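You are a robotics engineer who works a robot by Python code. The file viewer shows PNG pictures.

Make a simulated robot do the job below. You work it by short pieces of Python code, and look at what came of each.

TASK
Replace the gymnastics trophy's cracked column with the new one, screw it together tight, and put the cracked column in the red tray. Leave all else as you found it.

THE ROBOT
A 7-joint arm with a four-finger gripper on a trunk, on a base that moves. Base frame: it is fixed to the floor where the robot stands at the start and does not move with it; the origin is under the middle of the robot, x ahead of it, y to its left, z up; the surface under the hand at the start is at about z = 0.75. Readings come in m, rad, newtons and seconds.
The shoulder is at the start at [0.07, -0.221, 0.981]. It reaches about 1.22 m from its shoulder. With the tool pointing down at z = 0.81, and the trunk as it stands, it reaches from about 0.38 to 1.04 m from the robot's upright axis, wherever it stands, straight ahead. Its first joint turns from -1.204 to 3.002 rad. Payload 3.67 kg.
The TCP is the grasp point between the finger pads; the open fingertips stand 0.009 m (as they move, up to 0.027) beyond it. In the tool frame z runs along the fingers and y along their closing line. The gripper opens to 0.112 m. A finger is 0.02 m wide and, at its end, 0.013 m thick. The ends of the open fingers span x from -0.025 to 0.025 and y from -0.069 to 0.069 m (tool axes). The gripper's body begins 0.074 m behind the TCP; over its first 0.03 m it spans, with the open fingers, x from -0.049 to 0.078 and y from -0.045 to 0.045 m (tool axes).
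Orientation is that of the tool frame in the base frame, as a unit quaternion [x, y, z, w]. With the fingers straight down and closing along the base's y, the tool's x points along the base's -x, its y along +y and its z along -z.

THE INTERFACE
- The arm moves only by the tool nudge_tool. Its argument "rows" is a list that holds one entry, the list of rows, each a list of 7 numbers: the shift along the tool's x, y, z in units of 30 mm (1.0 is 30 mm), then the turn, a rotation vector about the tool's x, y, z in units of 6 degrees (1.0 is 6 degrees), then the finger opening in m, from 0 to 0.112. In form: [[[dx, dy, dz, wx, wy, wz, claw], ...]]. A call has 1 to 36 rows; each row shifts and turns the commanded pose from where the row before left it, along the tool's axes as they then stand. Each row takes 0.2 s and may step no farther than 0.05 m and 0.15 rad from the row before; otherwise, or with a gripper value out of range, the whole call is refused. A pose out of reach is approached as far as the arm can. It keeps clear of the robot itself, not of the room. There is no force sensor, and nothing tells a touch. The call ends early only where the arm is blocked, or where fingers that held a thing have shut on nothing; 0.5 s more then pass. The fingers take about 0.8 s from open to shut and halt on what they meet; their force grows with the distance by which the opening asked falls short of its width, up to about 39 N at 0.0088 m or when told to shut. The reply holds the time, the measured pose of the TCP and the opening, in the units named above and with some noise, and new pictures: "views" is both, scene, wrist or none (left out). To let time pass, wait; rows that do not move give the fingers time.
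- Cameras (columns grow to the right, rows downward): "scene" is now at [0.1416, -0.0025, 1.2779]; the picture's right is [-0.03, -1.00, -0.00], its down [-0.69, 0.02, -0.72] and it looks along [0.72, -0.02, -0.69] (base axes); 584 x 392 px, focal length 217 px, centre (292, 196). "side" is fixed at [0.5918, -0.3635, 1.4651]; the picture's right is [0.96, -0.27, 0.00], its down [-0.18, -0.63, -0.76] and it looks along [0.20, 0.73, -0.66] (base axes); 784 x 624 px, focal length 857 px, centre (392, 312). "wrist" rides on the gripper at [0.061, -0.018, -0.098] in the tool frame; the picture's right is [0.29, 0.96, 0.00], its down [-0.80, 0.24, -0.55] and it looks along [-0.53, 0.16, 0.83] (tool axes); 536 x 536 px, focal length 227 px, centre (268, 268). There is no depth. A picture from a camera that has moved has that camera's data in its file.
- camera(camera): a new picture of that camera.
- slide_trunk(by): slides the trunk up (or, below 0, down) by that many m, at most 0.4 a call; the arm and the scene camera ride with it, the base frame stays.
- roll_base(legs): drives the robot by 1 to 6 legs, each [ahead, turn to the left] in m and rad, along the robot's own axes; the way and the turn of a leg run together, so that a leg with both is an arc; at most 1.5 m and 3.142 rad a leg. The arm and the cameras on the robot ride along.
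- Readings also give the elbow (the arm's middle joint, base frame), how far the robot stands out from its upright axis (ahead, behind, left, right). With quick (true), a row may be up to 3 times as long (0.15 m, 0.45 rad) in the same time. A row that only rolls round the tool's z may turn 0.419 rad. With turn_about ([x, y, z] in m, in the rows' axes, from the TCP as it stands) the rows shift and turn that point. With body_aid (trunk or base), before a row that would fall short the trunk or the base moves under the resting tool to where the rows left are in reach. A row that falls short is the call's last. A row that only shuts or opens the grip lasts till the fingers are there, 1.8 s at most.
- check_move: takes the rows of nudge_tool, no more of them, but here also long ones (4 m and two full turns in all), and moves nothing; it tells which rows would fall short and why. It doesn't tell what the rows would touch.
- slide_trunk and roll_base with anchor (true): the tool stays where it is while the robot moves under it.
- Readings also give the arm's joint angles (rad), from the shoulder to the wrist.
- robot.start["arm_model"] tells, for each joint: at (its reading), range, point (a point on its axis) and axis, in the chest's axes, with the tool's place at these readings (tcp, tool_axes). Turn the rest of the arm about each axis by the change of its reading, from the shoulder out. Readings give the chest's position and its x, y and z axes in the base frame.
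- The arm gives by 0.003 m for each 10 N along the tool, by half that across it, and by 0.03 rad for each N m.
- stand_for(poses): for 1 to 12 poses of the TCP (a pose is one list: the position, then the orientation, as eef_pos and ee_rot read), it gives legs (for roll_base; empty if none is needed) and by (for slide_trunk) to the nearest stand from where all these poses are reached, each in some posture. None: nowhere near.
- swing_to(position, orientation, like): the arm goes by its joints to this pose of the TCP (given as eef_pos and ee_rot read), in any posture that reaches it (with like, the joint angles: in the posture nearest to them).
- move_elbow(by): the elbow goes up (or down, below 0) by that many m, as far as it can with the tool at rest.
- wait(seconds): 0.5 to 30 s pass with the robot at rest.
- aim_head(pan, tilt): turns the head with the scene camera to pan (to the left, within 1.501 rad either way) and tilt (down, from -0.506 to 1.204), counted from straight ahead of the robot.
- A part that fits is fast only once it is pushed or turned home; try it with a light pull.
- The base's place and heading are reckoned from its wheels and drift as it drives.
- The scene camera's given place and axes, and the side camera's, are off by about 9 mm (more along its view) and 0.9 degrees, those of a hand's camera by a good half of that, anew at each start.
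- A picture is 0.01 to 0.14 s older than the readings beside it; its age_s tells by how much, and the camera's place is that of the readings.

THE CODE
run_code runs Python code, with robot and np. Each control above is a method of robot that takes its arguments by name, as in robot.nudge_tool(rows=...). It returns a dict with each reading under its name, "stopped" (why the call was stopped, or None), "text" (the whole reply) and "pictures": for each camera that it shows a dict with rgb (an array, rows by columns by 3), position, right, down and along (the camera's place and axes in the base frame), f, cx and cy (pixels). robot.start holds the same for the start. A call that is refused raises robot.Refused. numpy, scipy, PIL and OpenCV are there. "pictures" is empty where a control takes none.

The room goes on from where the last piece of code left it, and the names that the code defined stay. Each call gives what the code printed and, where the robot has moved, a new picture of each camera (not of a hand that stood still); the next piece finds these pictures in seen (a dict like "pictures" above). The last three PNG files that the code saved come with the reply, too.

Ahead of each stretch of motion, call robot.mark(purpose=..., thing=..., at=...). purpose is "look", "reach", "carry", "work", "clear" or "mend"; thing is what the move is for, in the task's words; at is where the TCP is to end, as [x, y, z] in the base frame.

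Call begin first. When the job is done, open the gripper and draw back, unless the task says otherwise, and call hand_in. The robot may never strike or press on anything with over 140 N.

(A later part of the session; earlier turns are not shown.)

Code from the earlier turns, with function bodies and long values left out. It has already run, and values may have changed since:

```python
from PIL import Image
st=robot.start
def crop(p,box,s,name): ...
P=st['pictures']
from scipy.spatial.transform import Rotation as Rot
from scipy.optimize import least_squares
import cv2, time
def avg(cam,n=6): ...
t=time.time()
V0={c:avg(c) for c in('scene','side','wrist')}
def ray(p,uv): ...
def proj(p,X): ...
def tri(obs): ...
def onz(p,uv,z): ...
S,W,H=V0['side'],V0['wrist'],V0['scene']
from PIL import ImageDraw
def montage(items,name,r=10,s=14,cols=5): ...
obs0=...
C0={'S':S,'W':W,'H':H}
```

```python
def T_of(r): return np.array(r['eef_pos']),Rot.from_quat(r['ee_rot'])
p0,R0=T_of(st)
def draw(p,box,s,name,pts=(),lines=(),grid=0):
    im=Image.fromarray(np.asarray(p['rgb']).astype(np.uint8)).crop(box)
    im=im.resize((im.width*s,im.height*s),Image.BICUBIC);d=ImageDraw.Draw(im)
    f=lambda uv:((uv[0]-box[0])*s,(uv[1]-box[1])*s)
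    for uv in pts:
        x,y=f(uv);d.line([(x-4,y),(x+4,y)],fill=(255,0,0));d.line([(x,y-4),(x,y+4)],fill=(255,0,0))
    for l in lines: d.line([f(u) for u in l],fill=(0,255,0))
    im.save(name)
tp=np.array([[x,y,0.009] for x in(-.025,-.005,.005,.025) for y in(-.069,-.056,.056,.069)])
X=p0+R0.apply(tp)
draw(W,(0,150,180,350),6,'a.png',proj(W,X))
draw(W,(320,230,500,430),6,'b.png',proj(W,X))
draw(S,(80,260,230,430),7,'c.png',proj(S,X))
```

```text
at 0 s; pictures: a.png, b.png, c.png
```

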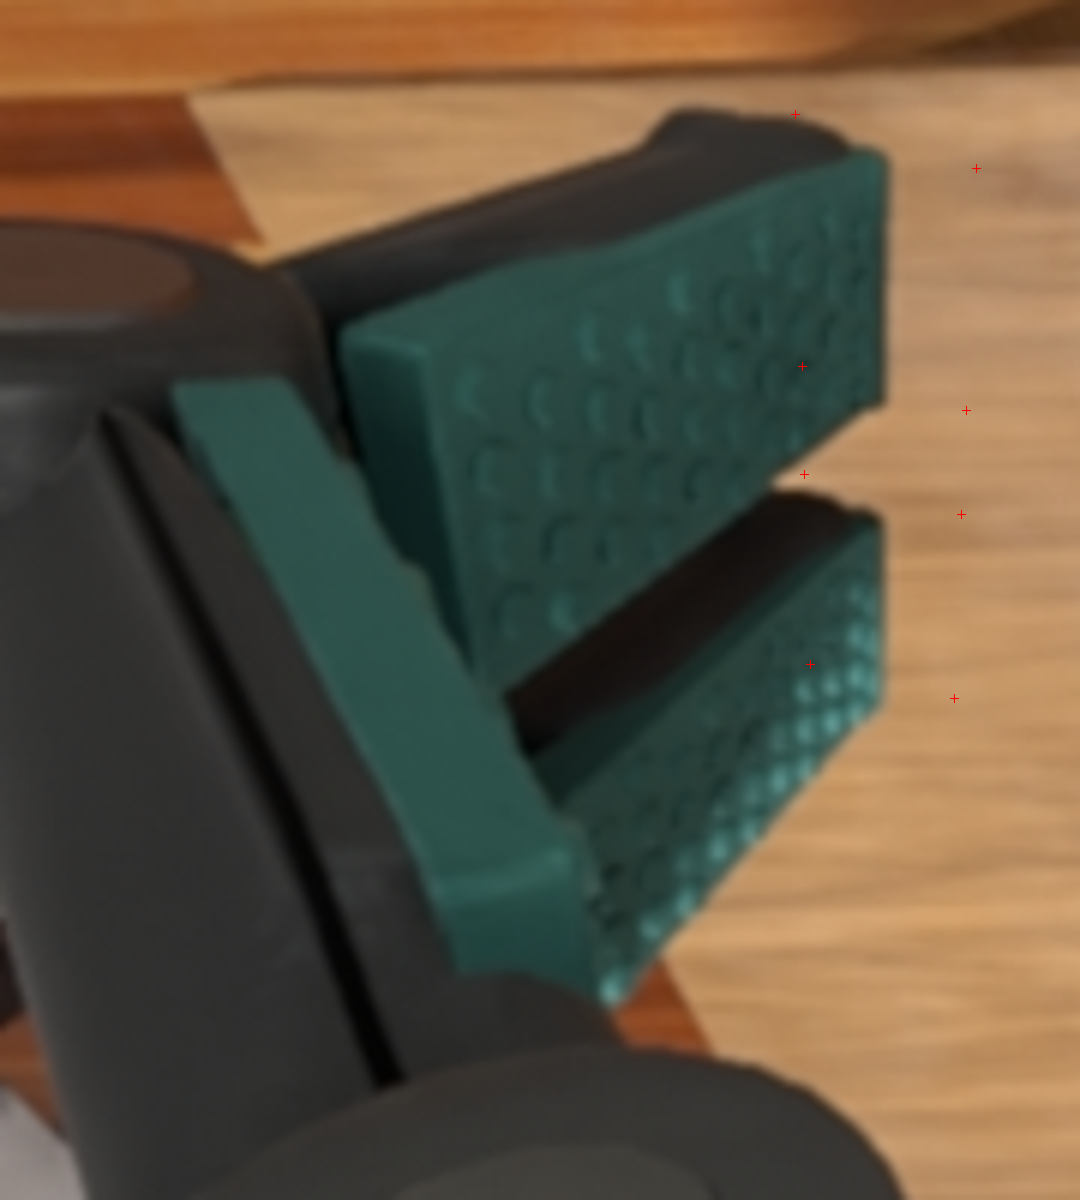

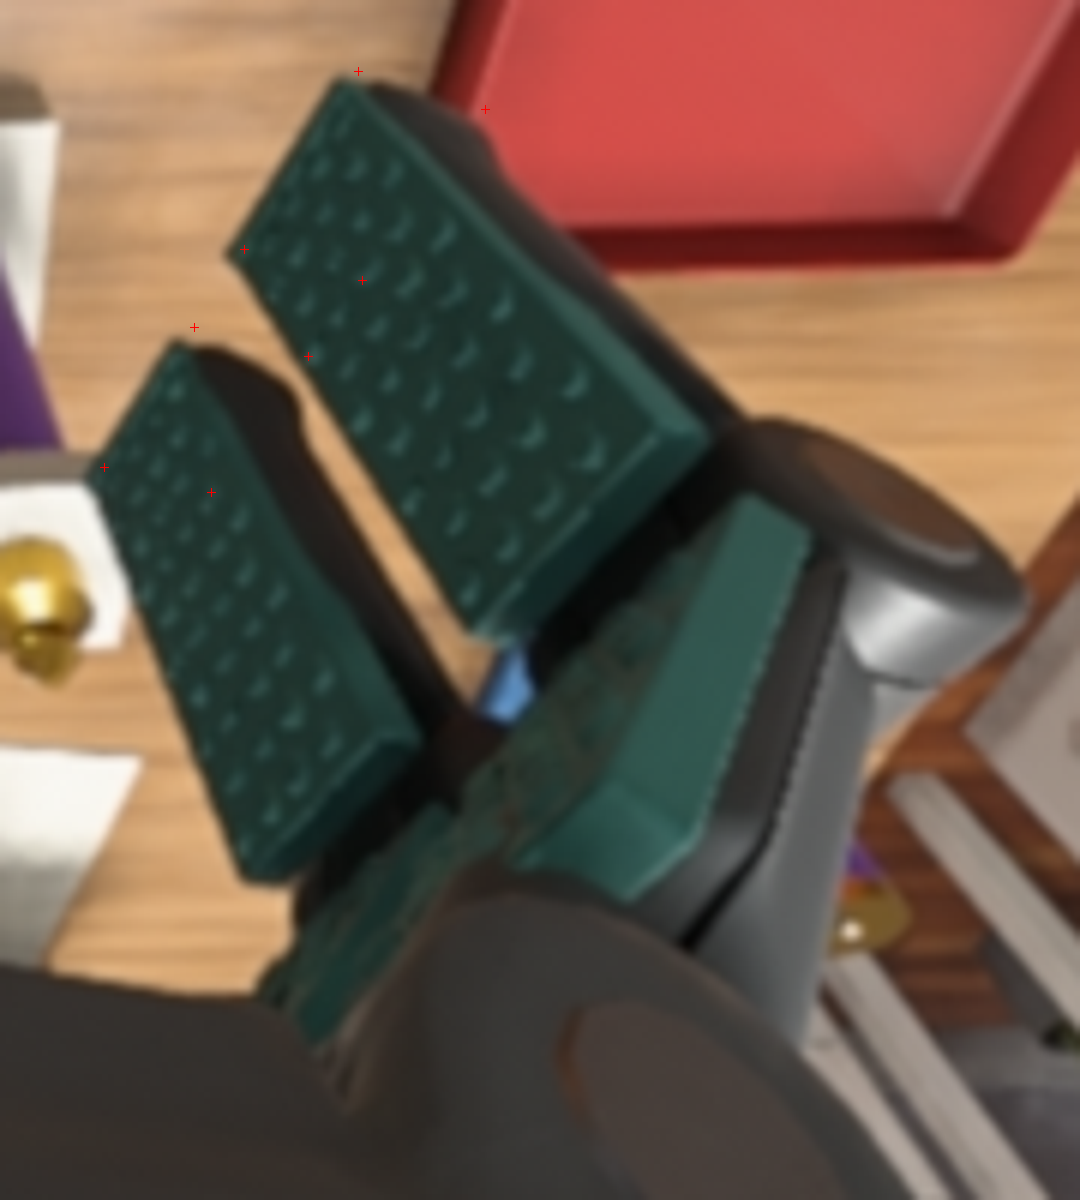

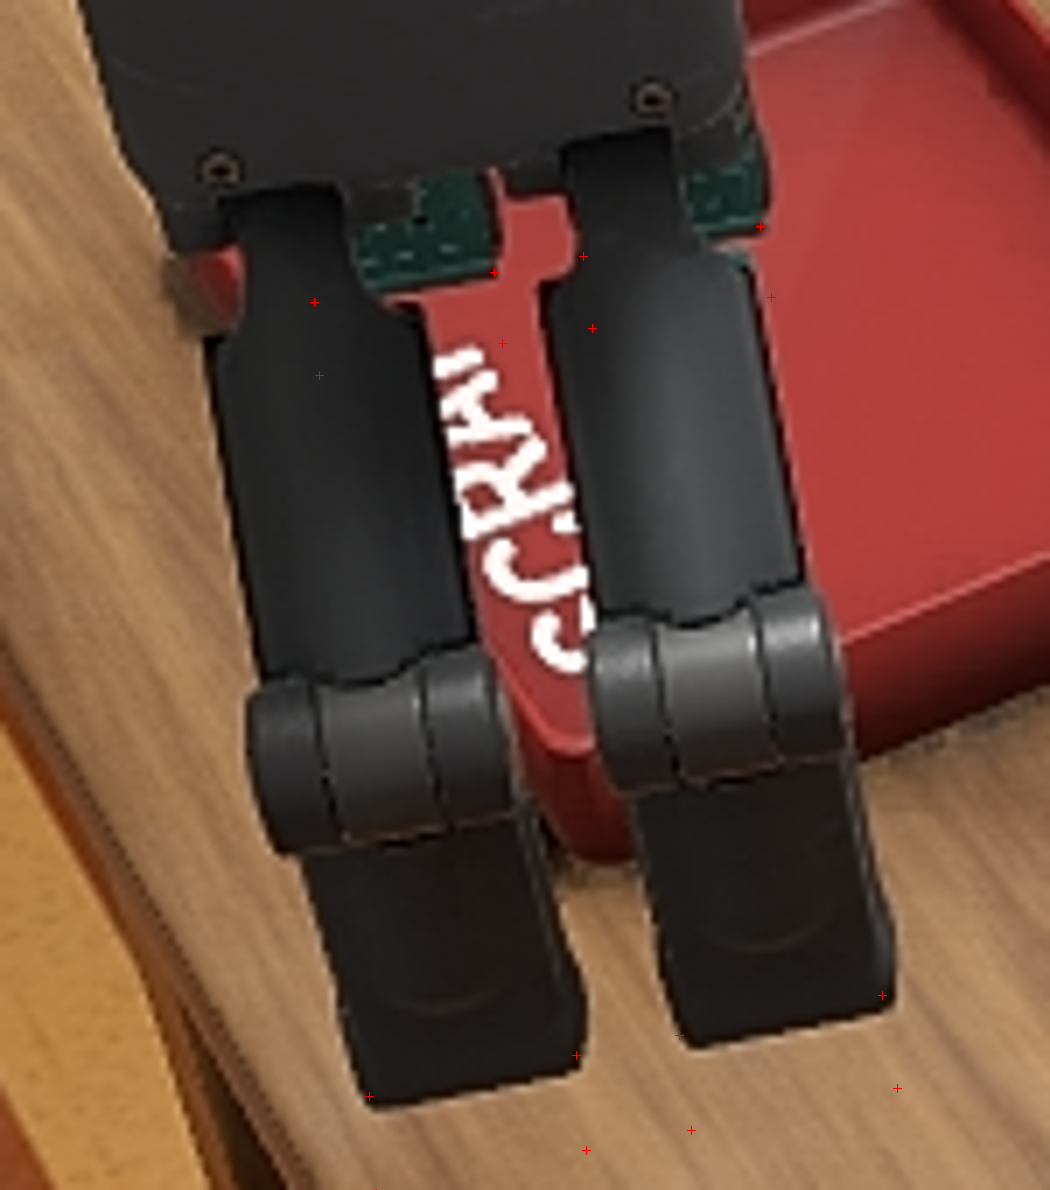

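```python
obs0['W']['t_nR']=(30.6,165.3); obs0['H']['b_nR']=(260.8,185.6); obs0['S']['t_fL']=(449.6,125.6); obs0['W']['p_fL']=(340.2,337.8)
obs0['S']['tipR']=(415.4,374.2); obs0['S']['tipL']=(326.9,288.6); obs0['W']['tipR']=(221.7,348.2);obs0['H']['tipR']=(241.5,139.6)
obs0['S']['b_nRb']=(395.3,553.3); obs0['S']['p_nRb']=(407,440.2);obs0['S']['new']=(353.6,142.9)
def camR(p): 
    return Rot.from_matrix(np.array([p['right'],p['down'],p['along']]).T)
Wm_R=R0.inv()*camR(W); Wm_p=R0.inv().apply(W['position']-p0)
print('mount',Wm_p,Wm_R.as_matrix().T)
pad_obs=[((.025,-1,0),(148,175.5)),((.005,-1,0),(147.7,217.5)),((-.005,-1,0),(147.3,235.8)),((-.025,-1,0),(147.3,268)),
((.025,1,0),(376.7,242.3)),((.005,1,0),(357.3,272.3)),((-.005,1,0),(349.3,286.3)),((-.025,1,0),(334.2,309.2)),
((.025,-1,1),(71.3,208)),((-.025,-1,1),(102,318)),((.025,1,1),(430.3,301.7)),((.005,1,1),(399.3,336.3)),((-.005,1,1),(384,352.7)),((-.025,1,1),(360.5,376.7))]
def pj(pos,R,p,X):
    d=R.inv().apply(np.asarray(X)-pos)
    return np.stack([p['cx']+p['f']*d[...,0]/d[...,2],p['cy']+p['f']*d[...,1]/d[...,2]],-1)
def f(x):
    r=[]
    for (a,s,b),uv in pad_obs:
        aa=np.sign(a)*(.015+(x[9] if abs(a)>.02 else -x[9]))
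        r+=list((pj(Wm_p+x[:3],Rot.from_rotvec(x[3:6])*Wm_R,W,[aa,s*(x[10] if b else x[8]),x[7] if b else x[6]])-uv)/.6)
    r+=list(x[:3]/.005)+list(x[3:6]/.008)+[(x[6]-.009)/.0007,(x[8]-.056)/.0005,(x[9]-.01)/.001,(x[10]-.056)/.001]
    return np.array(r)
s=least_squares(f,[0]*6+[.009,-.03,.056,.01,.056],x_scale=.001);print(s.x,np.round(s.fun,1),np.sqrt(np.diag(np.linalg.inv(s.jac.T@s.jac))))
```

```text
mount [ 0.0608 -0.0172 -0.0991] [[ 0.2893  0.9572 -0.0014]
 [-0.7967  0.24   -0.5547]
 [-0.5306  0.1616  0.8321]]
[ 0.0013  0.0067  0.006   0.0194 -0.024   0.0087  0.0089 -0.0325  0.0559  0.0097  0.0586] [  1.2   1.    2.3  -1.2   3.3   0.2   3.8  -3.1   3.8   1.4   3.8   1.1   1.6   1.6   1.8   1.7   0.8  -0.1 -10.    7.5  -0.7  -1.   -3.3  -2.   -2.5  -3.5
  -1.4  -3.7   0.3   1.3   1.2   2.4  -3.    1.1  -0.2  -0.1  -0.3   2.6] [0.0004 0.0005 0.001  0.0032 0.0037 0.0024 0.0007 0.0008 0.0003 0.0001 0.0003]
at 0 s; pictures: none, as the robot has not moved
```

```python
pad_obs=[o for o in pad_obs if o[0]!=(-.025,-1,1)]
s=least_squares(f,[0]*6+[.009,-.03,.056,.01,.056],x_scale=.001);print(s.x,np.round(s.fun,1),np.sqrt(np.diag(np.linalg.inv(s.jac.T@s.jac))))
crop(W,(0,0,536,536),2,'a.png')
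```

```text
[-0.0013  0.0037  0.0041 -0.0044  0.0035 -0.0011  0.0089 -0.0352  0.0562  0.0097  0.0577] [ 0.4 -0.   0.1 -1.   0.4  0.6 -0.2 -1.3  0.1  0.3  0.8  0.1 -0.8  0.4 -0.4  1.2 -0.3  1.2  1.7 -1.3 -1.3 -0.1 -0.5 -0.9 -0.1  0.9 -0.3  0.7  0.8 -0.6  0.4
 -0.1 -0.1  0.4 -0.3  1.7] [0.0004 0.0005 0.001  0.0035 0.0039 0.0024 0.0007 0.0008 0.0003 0.0001 0.0003]
at 0 s; pictures: a.png
```

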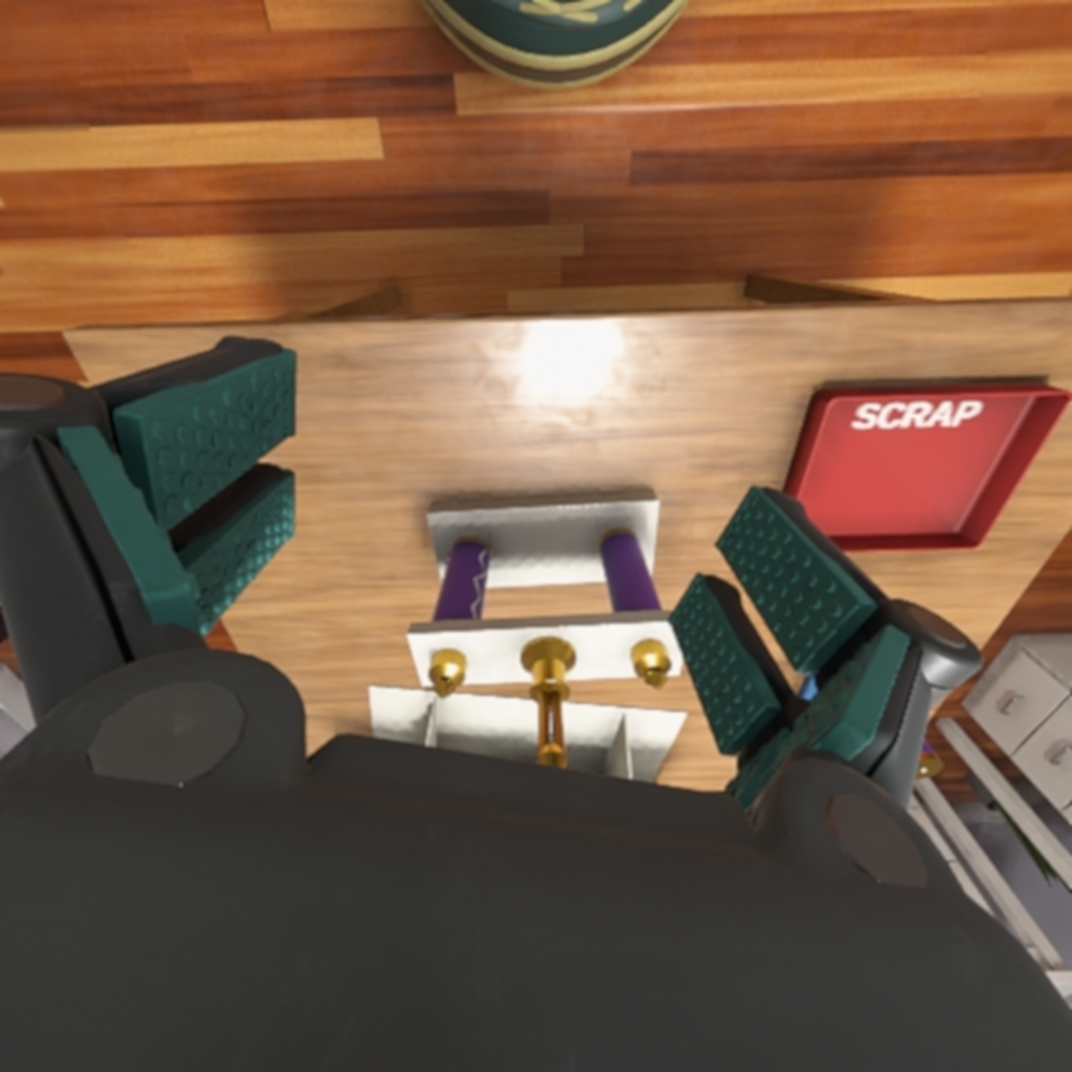

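```python
obs0['W']['new']=(462.3,383.3)
obs0['S']['handL']=(351.6,227); obs0['S']['handR']=(383.2,254);obs0['S']['bun']=(367.7,250.4)
views=[dict(kind=k,p=C0[k],obs=obs0[k],w={'S':.4,'W':.5,'H':.6}[k]) for k in 'SWH']
names=['cx','cy','yaw','zt','zb','bL','bW','zp','pT','pL','pW','sp','ztip','hs','zh','zbun']
x0=dict(cx=.724,cy=.188,yaw=.35,zt=.75,zb=.785,bL=.2,bW=.08,zp=.915,pT=.01,pL=.19,pW=.052,sp=.14,ztip=.945,hs=.025,zh=1.05,zbun=1.04)
free0={'t_nL':[.42,.65],'t_fL':[1.,.85],'t_nR':[.65,-.2],'c_nL':[.9,.45],'c_nR':[.95,.05],'c_tL':[1,.5,1.],'new':[.82,.64,.87]}
extra_model={}
def model(q):
    c=np.array([q['cx'],q['cy'],0]);a=np.array([np.cos(q['yaw']),np.sin(q['yaw']),0]);l=np.array([-a[1],a[0],0]);Z=np.array([0,0,1.])
    M={}
    for n,sa in(('n',-1),('f',1)):
        for m,sl in(('L',1),('R',-1)):
            M['p_'+n+m]=c+sa*a*q['pW']/2+sl*l*q['pL']/2+Z*q['zp'];M['p_'+n+m+'b']=M['p_'+n+m]-Z*q['pT']
            M['b_'+n+m]=c+sa*a*q['bW']/2+sl*l*q['bL']/2+Z*q['zb'];M['b_'+n+m+'b']=M['b_'+n+m]+Z*(q['zt']-q['zb'])
    for m,sl in(('L',1),('R',-1)):
        M['tip'+m]=c+sl*l*q['sp']/2+Z*q['ztip'];M['hand'+m]=c+sl*l*q['hs']+Z*q['zh']
    M['bun']=c+Z*q['zbun']
    return M
Nm_p=np.array([.061,-.018,-.098])
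tool_obs=[]  # (kind,p,X world,uv,sigma)
for tp_,uv in(((.025,-.056,.009),(80+368/7,260+1111/7)),((-.025,-.056,.009),(80+893/7,260+1009/7)),((-.025,.056,.009),(80+770/7,260+230/7)),((.005,.056,.009),(80+505/7,260+275/7))):
    tool_obs.append(('S',S,p0+R0.apply(tp_),uv,1.5))
def corr(p,d):
    R=camR(p); o=dict(p); o['position']=p['position']+R.apply(d[:3]); m=(R*Rot.from_rotvec(d[3:6])).as_matrix()
    o['right'],o['down'],o['along']=m.T; return o
Wtool=dict(W);Wtool['position']=Wm_p.copy();Wtool['right'],Wtool['down'],Wtool['along']=Wm_R.as_matrix().T
def BA(verbose=True):
    fk=list(free0); wv=[i for i,v in enumerate(views) if v['kind']=='W']
    def unpack(x):
        q=dict(zip(names,x));i=len(names);D={}
        for k in 'SWH':D[k]=x[i:i+6];i+=6
        g=x[i:i+5];i+=5
        M=model(q)
        for k in fk:
            n=len(free0[k]);M[k]=np.r_[x[i:i+n],q['zt']+(.002 if k[0]=='c' else 0)][:3];i+=n
        E={}
        for j in wv:E[j]=x[i:i+6];i+=6
        return q,D,g,M,E
    def res(x,show=False):
        q,D,g,M,E=unpack(x);r=[]
        for j,v in enumerate(views):
            p=corr(v['p'],D[v['kind']]+(E[j] if j in E else 0))
            ks=list(v['obs']);e=proj(p,np.array([M[k] for k in ks]))-np.array([v['obs'][k] for k in ks])
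            if show:print(j,v['kind'],{k:tuple(np.round(a,1).tolist()) for k,a in zip(ks,e) if abs(a).max()>.7},'rms %.2f'%e.std(),E.get(j,''))
            r+=list(e.ravel()/v['w'])
        for k,p,X,uv,sg in tool_obs:
            e=proj(corr(p,D[k]),X)-uv;r+=list(e/sg)
            if show:print('tool',k,np.round(e,1))
        pw=corr(Wtool,D['W'])
        for (a,s_,b),uv in pad_obs:
            aa=np.sign(a)*(.015+(g[3] if abs(a)>.02 else -g[3]))
            r+=list((proj(pw,[aa,s_*(g[4] if b else g[2]),g[1] if b else g[0]])-uv)/.8)
        r+=[(g[0]-.009)/.0007,(g[2]-.056)/.0005,(g[3]-.01)/.001,(g[4]-.056)/.002]
        for k in 'SH':r+=list(D[k][:3]/[.007,.007,.012])+list(D[k][3:]/.012)
        r+=list(D['W'][:3]/.005)+list(D['W'][3:]/.007)
        for j in E:r+=list(E[j][:3]/.0005)+list(E[j][3:]/.0015)
        r+=[(q['zt']-.75)/.005]
        return np.array(r)
    xi=np.r_[[x0[n] for n in names],np.zeros(18),[.009,-.035,.056,.01,.057],np.concatenate([free0[k] for k in fk]),np.zeros(6*len(wv))]
    s=least_squares(res,xi,x_scale=.001,loss='soft_l1',f_scale=2)
    q,D,g,M,E=unpack(s.x);sd=np.sqrt(np.diag(np.linalg.pinv(s.jac.T@s.jac)))
    if verbose:
        res(s.x,True);print({n:'%.4f±%.4f'%(q[n],sd[i]) for i,n in enumerate(names)});print(D,g);print({k:M[k] for k in fk+['tipL','tipR']})
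    return q,D,M
q,D,M=BA()
```

```text
0 S {} rms 0.19 
1 W {} rms 0.31 [ 0.0002  0.0004  0.0001 -0.0003  0.     -0.0002]
2 H {'new': (-1.1, -0.2)} rms 0.34 
tool S [-0.2 -6.5]
tool S [ 0.1 -6.4]
tool S [1.6 2.3]
tool S [-0.   2.4]
{'cx': '0.7208±0.0019', 'cy': '0.1898±0.0012', 'yaw': '0.3576±0.0035', 'zt': '0.7627±0.0039', 'zb': '0.7854±0.0035', 'bL': '0.2025±0.0021', 'bW': '0.0861±0.0010', 'zp': '0.9150±0.0021', 'pT': '0.0115±0.0006', 'pL': '0.1851±0.0019', 'pW': '0.0523±0.0007', 'sp': '0.1360±0.0014', 'ztip': '0.9458±0.0018', 'hs': '0.0223±0.0004', 'zh': '1.0428±0.0012', 'zbun': '1.0325±0.0012'}
{'S': array([-0.0054, -0.0005,  0.0163, -0.0074,  0.0007, -0.0066]), 'W': array([ 0.0036, -0.0002,  0.0045,  0.0021,  0.0019,  0.0014]), 'H': array([-0.0011, -0.0013,  0.0023,  0.0064,  0.0163, -0.0088])} [ 0.0087 -0.0353  0.0562  0.0097  0.0578]
{'t_nL': array([0.3778, 0.6087, 0.7627]), 't_fL': array([1.0153, 0.8237, 0.7627]), 't_nR': array([ 0.6516, -0.208 ,  0.7627]), 'c_nL': array([0.9311, 0.4507, 0.7647]), 'c_nR': array([0.9966, 0.0493, 0.7647]), 'c_tL': array([0.9706, 0.4572, 1.0184]), 'new': array([0.8079, 0.6158, 0.8786]), 'tipL': array([0.697 , 0.2535, 0.9458]), 'tipR': array([0.7446, 0.1261, 0.9458])}
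at 0 s; pictures: none, as the robot has not moved
```

```python
tool_obs=[(k,p,X,uv,(np.array([1.5,30]) if i<2 else 1.0)) for i,(k,p,X,uv,sg) in enumerate(tool_obs)]
q,D,M=BA()
Sc,Wc,Hc=corr(S,D['S']),corr(W,D['W']),corr(H,D['H'])
zt=q['zt']
for uv in((78.6,248.6),(92.6,210.4),(159,197),(160,232)): print('red rim',onz(Hc,uv,zt+.03))
for uv in((408,196),(535,196),(489,273)): print('red rim W',onz(Wc,uv,zt+.03))
for uv in((276,319),(160,367),(215,246)): print('red rim S',onz(Sc,uv,zt+.03))
for uv in((300,204),(342,244),(412,215)): print('blue rim S',onz(Sc,uv,zt+.012))
```

```text
0 S {} rms 0.19 
1 W {'p_fL': (0.1, -0.7)} rms 0.29 [ 0.     -0.0001 -0.      0.0004 -0.0001 -0.    ]
2 H {'new': (-1.2, -0.2)} rms 0.34 
tool S [  0.  -11.7]
tool S [ -1.3 -11.1]
tool S [0.6 0.1]
tool S [-0.3  0.1]
{'cx': '0.7247±0.0016', 'cy': '0.1910±0.0011', 'yaw': '0.3566±0.0034', 'zt': '0.7532±0.0032', 'zb': '0.7767±0.0029', 'bL': '0.2073±0.0018', 'bW': '0.0881±0.0009', 'zp': '0.9093±0.0018', 'pT': '0.0119±0.0007', 'pL': '0.1895±0.0016', 'pW': '0.0535±0.0006', 'sp': '0.1391±0.0013', 'ztip': '0.9408±0.0015', 'hs': '0.0228±0.0004', 'zh': '1.0400±0.0009', 'zbun': '1.0295±0.0010'}
{'S': array([-0.0023,  0.0019,  0.0033, -0.0067,  0.0017, -0.0061]), 'W': array([ 0.0036, -0.0002,  0.0046,  0.0038,  0.0023,  0.0019]), 'H': array([ 0.0021,  0.0024, -0.0065,  0.0053,  0.0166, -0.0086])} [ 0.009  -0.0351  0.0563  0.0097  0.0578]
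{'t_nL': array([0.3741, 0.6205, 0.7532]), 't_fL': array([1.0274, 0.8408, 0.7532]), 't_nR': array([ 0.654 , -0.2161,  0.7532]), 'c_nL': array([0.9405, 0.4583, 0.7552]), 'c_nR': array([1.0071, 0.0471, 0.7552]), 'c_tL': array([0.9809, 0.4649, 1.0152]), 'new': array([0.8145, 0.6274, 0.8719]), 'tipL': array([0.7004, 0.2562, 0.9408]), 'tipR': array([0.749 , 0.1258, 0.9408])}
red rim [0.4676 0.5316 0.7832]
red rim [0.6032 0.5795 0.7832]
red rim [0.6597 0.4042 0.7832]
red rim [0.5174 0.3441 0.7832]
red rim W [0.5257 0.3437 0.7832]
red rim W [0.47   0.5288 0.7832]
red rim W [0.6042 0.5763 0.7832]
red rim S [0.6639 0.4043 0.7832]
red rim S [0.5256 0.3586 0.7832]
red rim S [0.6111 0.5673 0.7832]
blue rim S [0.7409 0.6607 0.7652]
blue rim S [0.7776 0.5519 0.7652]
blue rim S [0.8883 0.5927 0.7652]
at 0 s; pictures: none, as the robot has not moved
```

```python
def rect(x0_,x1,y0,y1,z): return np.array([[x0_,y0,z],[x1,y0,z],[x1,y1,z],[x0_,y1,z],[x0_,y0,z]])
L=[p0+R0.apply(rect(-.028,.028,-.04,.04,z)) for z in(-.074,-.104,-.134)]
draw(S,(0,100,240,430),4,'a.png',lines=[proj(Sc,l) for l in L])
draw(H,(170,40,270,165),10,'b.png',lines=[proj(Hc,l) for l in L])
draw(S,(335,215,440,420),7,'c.png')
```

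```text
at 0 s; pictures: a.png, b.png, c.png
```

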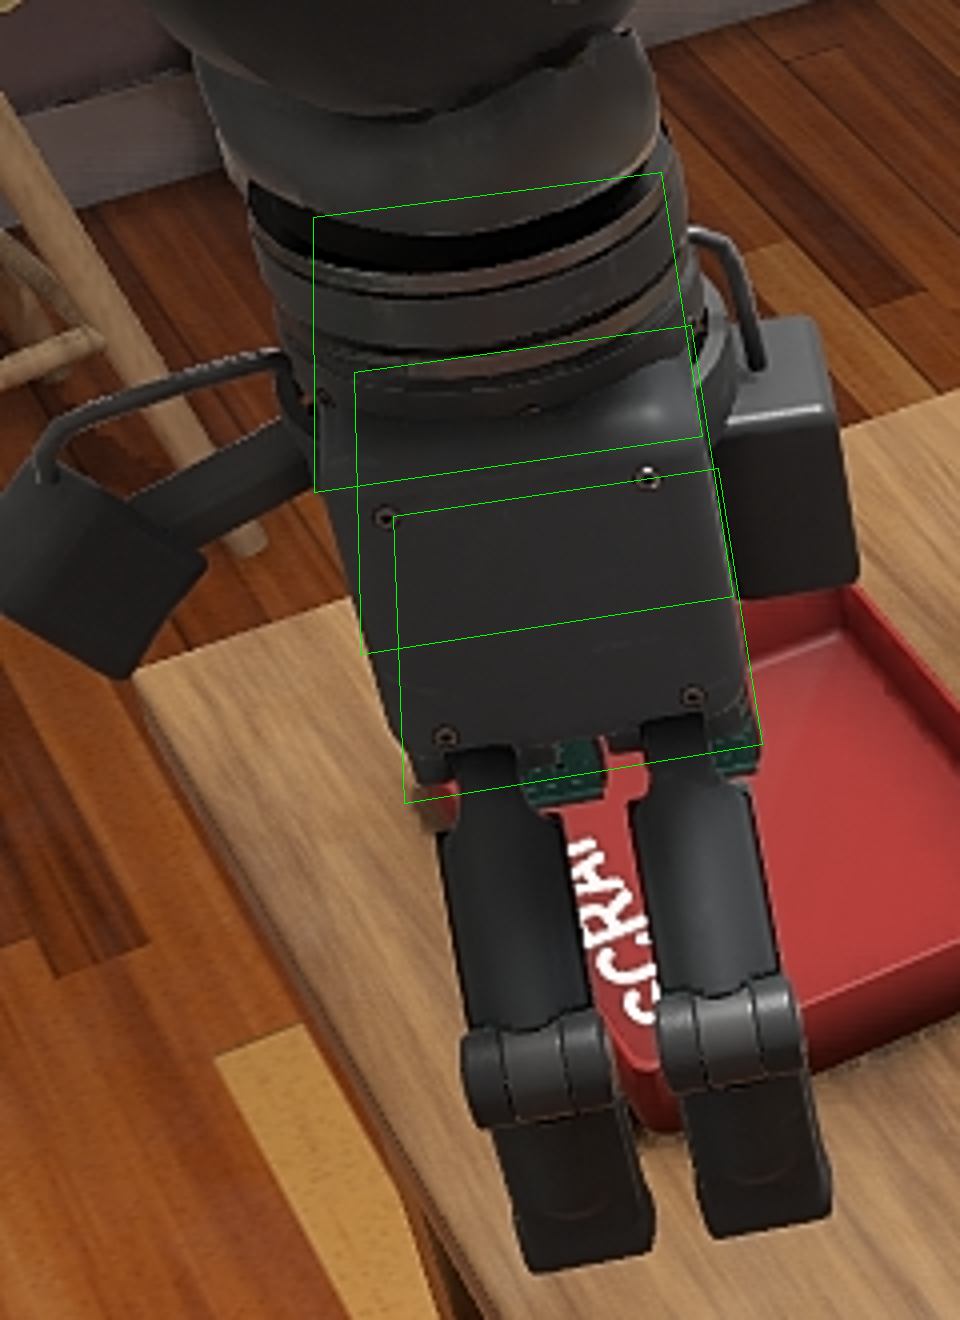

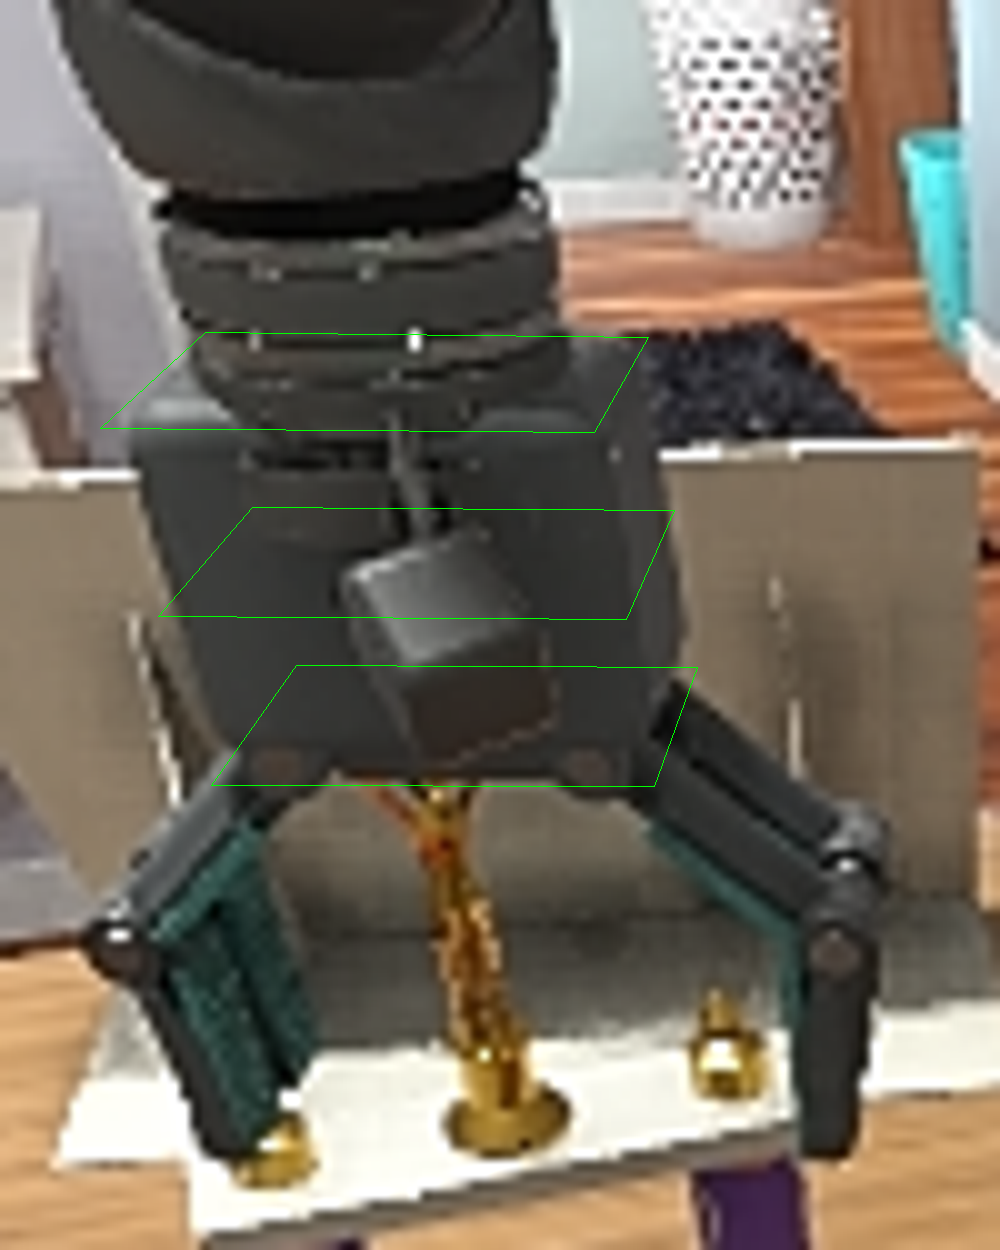

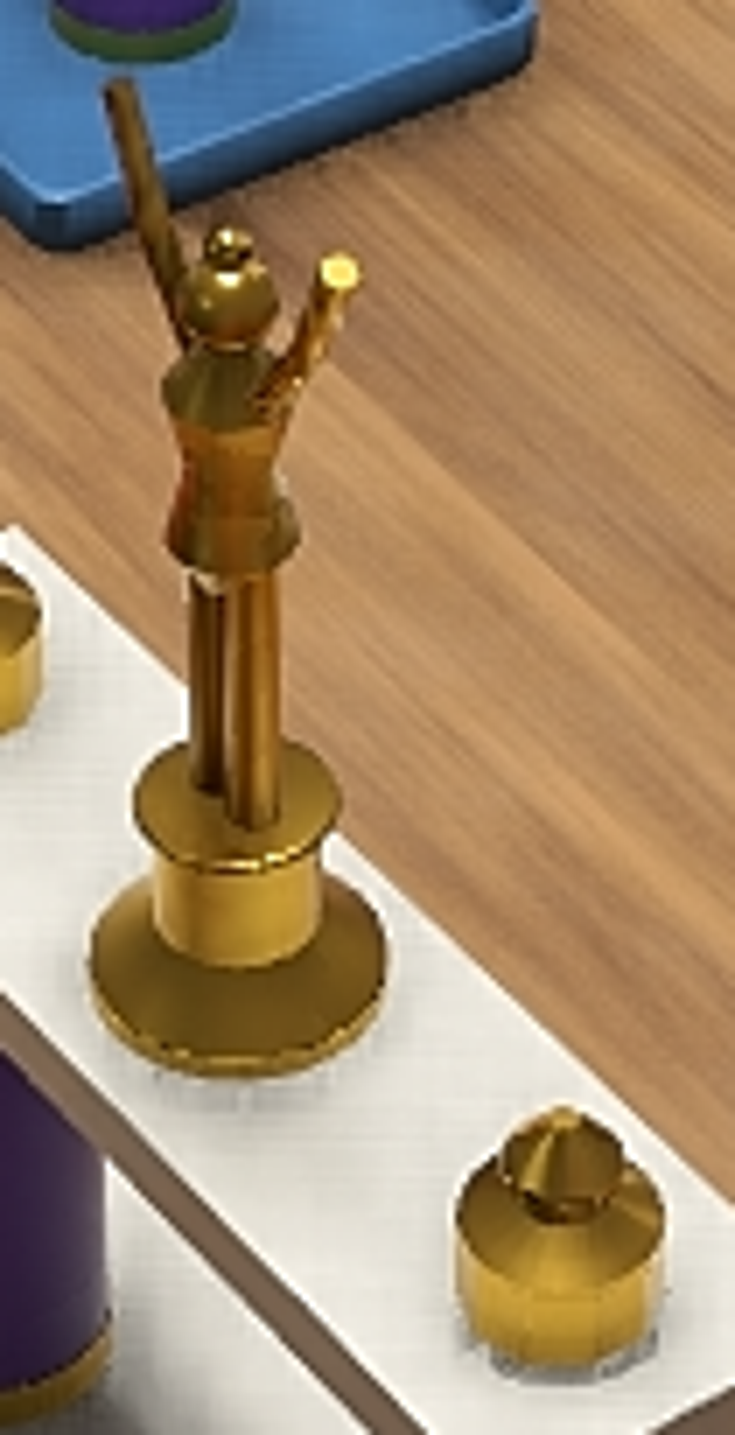

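```python
Z=np.array([0,0,1.])
def Rdown(hdeg): return Rot.from_euler('z',np.radians(hdeg-180))*Rot.from_quat([0,1,0,0])
def heading(R): v=R.apply([1,0,0]);return np.degrees(np.arctan2(v[1],v[0]))%360
def rows_from(pa,Ra,poses):
    rows=[]
    for p,R,g in poses:
        rows.append([*map(float,Ra.inv().apply(p-pa)/.03),*map(float,(Ra.inv()*R).as_rotvec()/np.radians(6)),float(g)]);pa,Ra=p,R
    return rows
cT=np.array([q['cx'],q['cy'],0]);aT=np.array([np.cos(q['yaw']),np.sin(q['yaw']),0]);lT=np.cross(Z,aT)
def nutpose(c,z,h): R=Rdown(h);return np.r_[c[:2],z]+R.apply([.015,0,0]),R
nR,nL=M['tipR'],M['tipL']
poses=[list(p)+list(R.as_quat()) for p,R in[nutpose(nR,.94,205),nutpose(nR,.94,385),nutpose(nL,.94,25),nutpose(nL,.94,205),(np.array([.815,.628,.865]),Rdown(200)),(np.array([.815,.628,1.05]),Rdown(200)),(np.array([.565,.465,.865]),Rdown(200))]]
print(robot.stand_for(poses=[[float(v) for v in p] for p in poses])['text'])
def emul(ahead,turn,seq):
    b=np.array([ahead*np.sin(turn)/turn,ahead*(1-np.cos(turn))/turn,0]);Rb=Rot.from_euler('z',turn).inv()
    ps=[(Rb.apply(p-b),Rb*R,.05) for p,R in seq]
    return robot.check_move(rows=[rows_from(p0,R0,ps)])['text']
for ah,tu in((.13,.45),(.13,.33)):
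    print(ah,tu)
    print(emul(ah,tu,[nutpose(nR,.94,h) for h in(205,295,325,355,370,385)]))
    print(emul(ah,tu,[nutpose(nL,.94,h) for h in(205,115,85,55,40,25)]))
    print(emul(ah,tu,[(np.array([.815,.628,1.05]),Rdown(200)),(np.array([.815,.628,.865]),Rdown(200)),(np.array([.565,.465,.865]),Rdown(200)),(np.array([.63,.08,.78]),Rdown(200))]))
for uv in((233,292),(284,275),(311,290),(165,343)): print(onz(Hc,uv,0))
```

```text
legs: [[0.0, 1.19], [0.4039, 0.0], [0.0, -1.19]]
by: 0.0
0.13 0.45
every row is in reach
would fall short: row 6 (row 6: the arm would meet the robot's body; short by 0.003 m and 0.227 rad; another posture of the arm reaches the last pose; with body_aid the robot looks for a place from which the rows are in reach)
every row is in reach
0.13 0.33
every row is in reach
would fall short: row 6 (row 6: the arm would meet the robot's body; short by 0.005 m and 0.314 rad; another posture of the arm reaches the last pose; with body_aid the robot looks for a place from which the rows are in reach)
would fall short: row 1, 2 (row 1: the arm would meet the robot's body; short by 0.023 m and 0.0 rad; another posture of the arm reaches the last pose; with body_aid the robot looks for a place from which the rows are in reach)
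[0.676  0.2993 0.    ]
[0.7729 0.002  0.    ]
[ 0.6762 -0.1566  0.    ]
[0.4327 0.5939 0.    ]
at 0 s; pictures: scene, wrist, side
```

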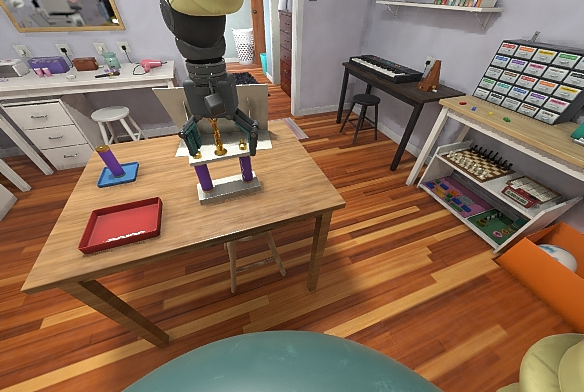

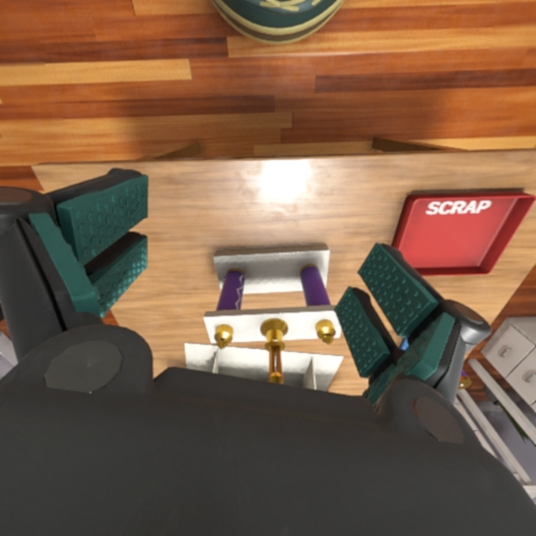

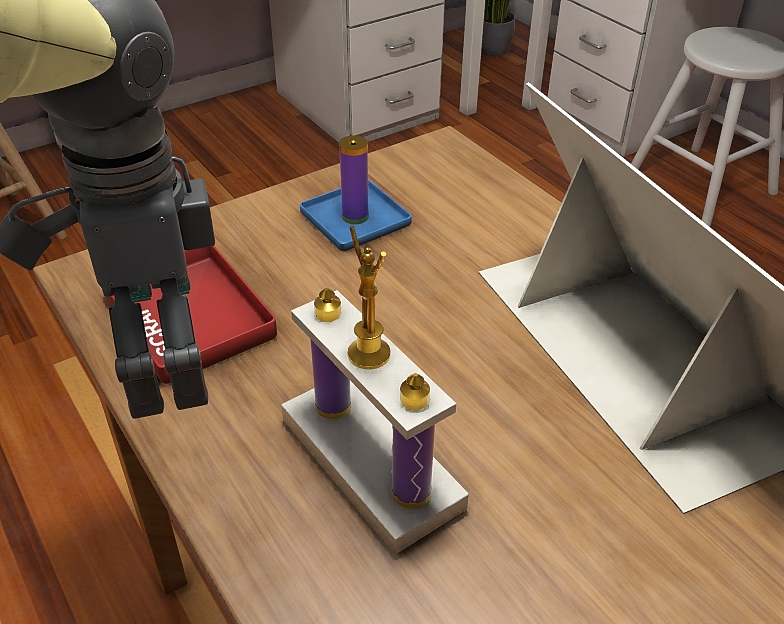

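```python
robot.mark(purpose="reach",thing="trophy",at=[0.553,0.124,1.034])
r=robot.roll_base(legs=[[0.13,0.52]],anchor=True)
print(r['text'])
```

```text
clock: 4.9
eef_pos: [0.5528, 0.1126, 1.0349]
ee_rot: [0.007, 1.0, 0.001, 0.001]
gripper_width: 0.1121
joint angles: [2.96, 0.679, 0.759, 2.36, -0.653, -1.225, 1.58]
elbow: [0.529, -0.3487, 1.3903]
trunk travel left (down, up): [-0.429, 0.411]
robot x, y, heading: [0.1215, 0.0332, 0.505]
stands out: [0.477, 0.28, 0.3, 0.624]
chest position: [0.1219, 0.0315, 0.9807]
chest axes: [[0.877, 0.4805, -0.0001], [-0.4805, 0.877, 0.0005], [0.0003, -0.0003, 1.0]]
head pan, tilt: [-0.026, 0.764]
at 5 s; pictures: scene, wrist, side
```

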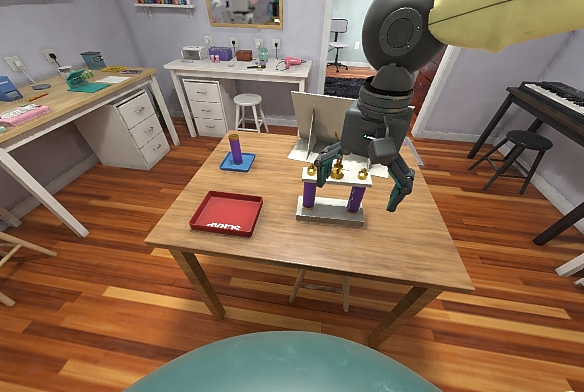

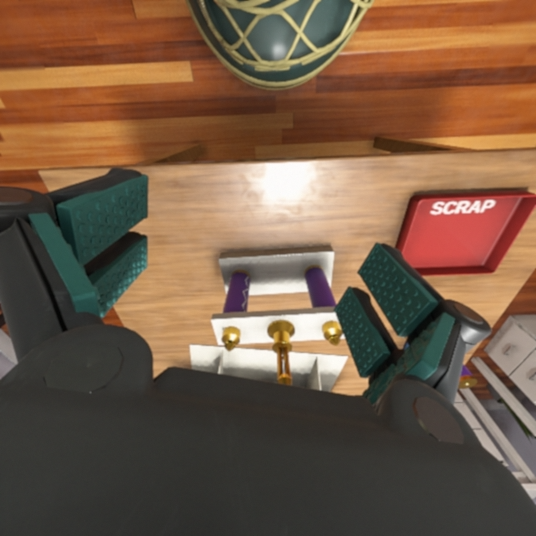

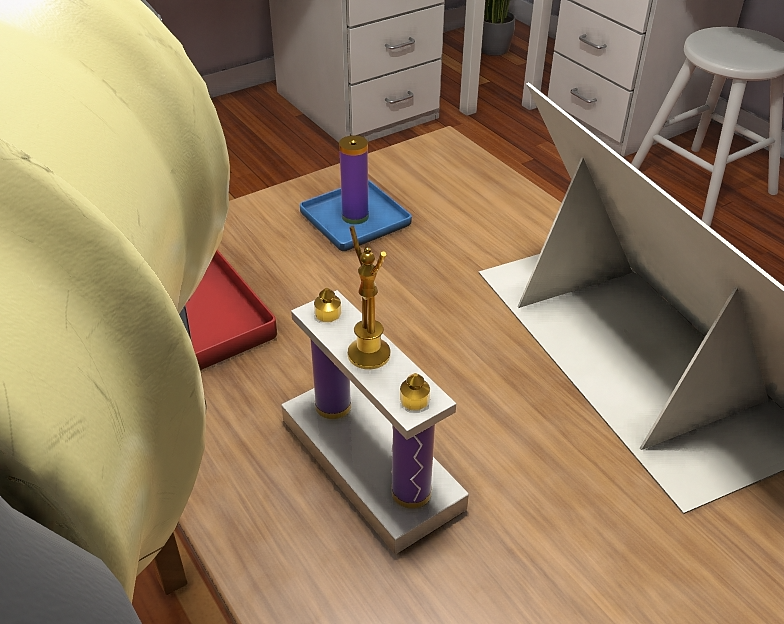

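```python
r1=r; seen1=dict(seen)
AM=st['arm_model'];A_at=np.array(AM['at']);A_pt=np.array(AM['point']);A_ax=np.array(AM['axis']);A_rg=np.array(AM['range'])
def FK(qj):
    R=Rot.identity();t=np.zeros(3);pts=[]
    for i in range(7):
        pts.append(R.apply(A_pt[i])+t)
        Ri=Rot.from_rotvec(A_ax[i]/np.linalg.norm(A_ax[i])*(qj[i]-A_at[i]))
        t=R.apply(A_pt[i]-Ri.apply(A_pt[i]))+t;R=R*Ri
    return R.apply(AM['tcp'])+t,R*Rot.from_matrix(np.array(AM['tool_axes']).T),np.array(pts)
def chest(r,dz=0): return np.array(r['chest position'])+Z*dz,Rot.from_matrix(np.array(r['chest axes']).T)
cp,cR=chest(r);p,R,pts=FK(r['joint angles']);print(cp+cR.apply(p),(cR*R).as_quat(),cp+cR.apply(pts[3]))
def IKup(p,R,dz,q0):
    cp,cR=chest(r1,dz)
    def f(x):
        a,b,pts=FK(x);return np.r_[(cp+cR.apply(a)-p)*100,((cR*b)*R.inv()).as_rotvec()*30,(pts[3][2]-1)*1.]
    lo,hi=A_rg[:,0].copy(),A_rg[:,1].copy();lo[6]=-5;hi[6]=5
    s=least_squares(f,q0,bounds=(lo,hi));return s.x,cp+cR.apply(FK(s.x)[2][3]),np.abs(s.fun[:3]).max()/100
for dz in(0,.1,.18):
    print(dz)
    for nm,(p,R) in dict(now=T_of(r1),R=nutpose(nR,.94,205),L=nutpose(nL,.94,205),Rhi=nutpose(nR,1.05,205),park=(np.array([.64,.085,.78]),Rdown(205)),new=(np.array([.815,.628,.865]),Rdown(205))).items():
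        print(nm,*IKup(p,R,dz,[2.7,.2,.2,2,0,-1,.5]))
```

```text
[0.5516 0.1131 1.0341] [ 0.0078  1.      0.0016 -0.0002] [ 0.5266 -0.3494  1.3894]
0
now [ 2.9671  0.6741  0.7507  2.3582 -0.6504 -1.2236  1.571 ] [ 0.5235 -0.3489  1.3914] 5.858790966128957e-05
R [ 2.9208 -0.0014  0.0074  2.1492 -0.0009 -0.7715  0.0732] [ 0.4203 -0.0564  1.4801] 1.0458909200372624e-05
L [ 2.869  -0.0714  0.2509  2.0612 -0.0009 -0.7988  0.3264] [ 0.4196 -0.0053  1.4701] 1.197229330818228e-05
Rhi [ 2.9671  0.4466  0.3506  2.0379 -0.5293 -1.143   0.6095] [ 0.494  -0.2604  1.4419] 5.090002374118219e-05
park [ 2.7533 -0.0176  0.0437  2.4462 -0.0021 -0.3067  0.1141] [ 0.4867 -0.0089  1.4481] 2.932454157289488e-05
new [ 2.1798 -0.3883  0.2586  0.9263 -0.0008 -1.2024  0.5282] [0.5522 0.2491 1.2251] 7.465590957766999e-05
0.1
now [ 2.9671  0.4921  0.5378  2.4759 -0.681  -0.8908  1.5059] [ 0.498  -0.2764  1.5352] 5.086372847164233e-05
R [ 2.7623 -0.0025  0.0069  2.2074 -0.0012 -0.5549  0.0735] [ 0.4875 -0.019   1.5502] 2.1081906169895248e-05
L [ 2.7253 -0.1071  0.238   2.1172 -0.0012 -0.5954  0.3266] [0.4703 0.043  1.5384] 2.2058700505867e-05
Rhi [ 2.9346 -0.0013  0.0074  2.1411 -0.0009 -0.7934  0.0732] [ 0.4143 -0.0598  1.5821] 9.979908116686254e-06
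park [ 2.5065 -0.0276  0.0379  2.4307 -0.0089 -0.0752  0.1209] [0.5782 0.047  1.4775] 5.114885750490128e-05
new [ 2.0793 -0.4014  0.238   0.9575 -0.0243 -1.0782  0.5394] [0.5674 0.2638 1.2812] 7.721913488512033e-05
0.18
now [ 2.9671  0.053   0.2796  2.5133 -0.2063 -0.4982  0.9661] [ 0.4075 -0.0845  1.6665] 0.005255419940070949
R [ 2.6132 -0.0034  0.0064  2.2222 -0.0018 -0.3909  0.074 ] [0.5462 0.0137 1.5914] 3.271479163291513e-05
L [ 2.5895 -0.1386  0.2212  2.1314 -0.0016 -0.4427  0.3269] [0.5143 0.0849 1.5796] 3.280887274315081e-05
Rhi [ 2.8136 -0.0022  0.0071  2.1945 -0.0011 -0.619   0.0734] [ 0.4662 -0.0308  1.6412] 1.7405216773846988e-05
park [ 2.308  -0.0348  0.0315  2.3815  0.0052  0.0741  0.1068] [0.6393 0.0844 1.483 ] 6.764429066152822e-05
new [ 1.9746 -0.4014  0.2346  0.9424 -0.0771 -1.0005  0.5643] [0.5837 0.2727 1.3149] 8.407926514575337e-05
at 5 s; pictures: none, as the robot has not moved
```

```python
from scipy.ndimage import map_coordinates, gaussian_filter1d
rng=np.random.default_rng(0)
def edge_line(p,A,B,inside,half=3.,ch=2,thr=10,sign=1):
    a,b,c=proj(p,A),proj(p,B),proj(p,inside);L=np.linalg.norm(b-a);t=(b-a)/L;n=np.array([-t[1],t[0]])
    if n@(c-a)<0:n=-n
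    im=np.asarray(p['rgb'],float)[...,ch];ss=np.arange(-half,half+.01,.1);P=[]
    for u in np.arange(2,L-2,1.):
        o=a+t*u;xy=o+ss[:,None]*n
        if xy.min()<1 or xy[:,0].max()>im.shape[1]-1 or xy[:,1].max()>im.shape[0]-1:continue
        v=map_coordinates(im,[xy[:,1]-.5,xy[:,0]-.5],order=1);g=sign*gaussian_filter1d(v,5,order=1,mode='nearest')*10;i=g.argmax()
        if g[i]>thr and 3<i<len(ss)-4 and (sign<0 or v[min(i+15,len(v)-1)]>130):P.append((u,ss[i]))
    P=np.array(P)
    if len(P)<6:return None
    best=None
    for k in range(200):
        i,j=rng.choice(len(P),2,replace=False)
        if abs(P[i,0]-P[j,0])<4:continue
        m=(P[i,1]-P[j,1])/(P[i,0]-P[j,0]);inl=np.abs(P[:,1]-P[i,1]-m*(P[:,0]-P[i,0]))<.35
        if abs(m)<.08 and(best is None or inl.sum()>best.sum()):best=inl
    if best is None or best.sum()<6:return None
    co=np.polyfit(*P[best].T,1);us=np.percentile(P[best,0],[8,92])
    return [a+t*u+n*np.polyval(co,u) for u in us],int(best.sum())
EDG=[('nL','nR'),('nR','fR'),('fR','fL'),('fL','nL')]
def get_edges(p,M,pre=('p_','b_'),half=3.):
    out=[]
    for s_ in pre:
        ins=np.mean([M[s_+k[0]] for k in EDG],0)
        for a,b in EDG:
            e=edge_line(p,M[s_+a],M[s_+b],ins,half)
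            if e: out.append((s_+a,s_+b,e[0],e[1]))
    return out
def outline(p,M): return [proj(p,np.array([M[s_+k] for k in('nL','nR','fR','fL','nL')])) for s_ in('p_','b_')]
W1,H1=seen1['wrist'],seen1['scene']
W1c,H1c=corr(W1,D['W']),corr(H1,D['H'])
e=get_edges(W1c,M);draw(W1c,(190,230,370,390),6,'a.png',[u for x in e for u in x[2]],outline(W1c,M))
e=get_edges(H1c,M);draw(H1c,(280,140,390,240),9,'b.png',[u for x in e for u in x[2]],outline(H1c,M))
e=get_edges(Sc,M);draw(Sc,(270,270,480,560),4,'c.png',[u for x in e for u in x[2]],outline(Sc,M))
p1,R1=T_of(r1);print(R1.inv().apply(W1['position']-p1),((R1.inv()*camR(W1))*Wm_R.inv()).as_rotvec(),seen1['side']['position'])
```

```text
[ 0.0614 -0.0168 -0.0965] [0.002  0.0015 0.0016] [ 0.5918 -0.3635  1.4651]
at 5 s; pictures: a.png, b.png, c.png
```

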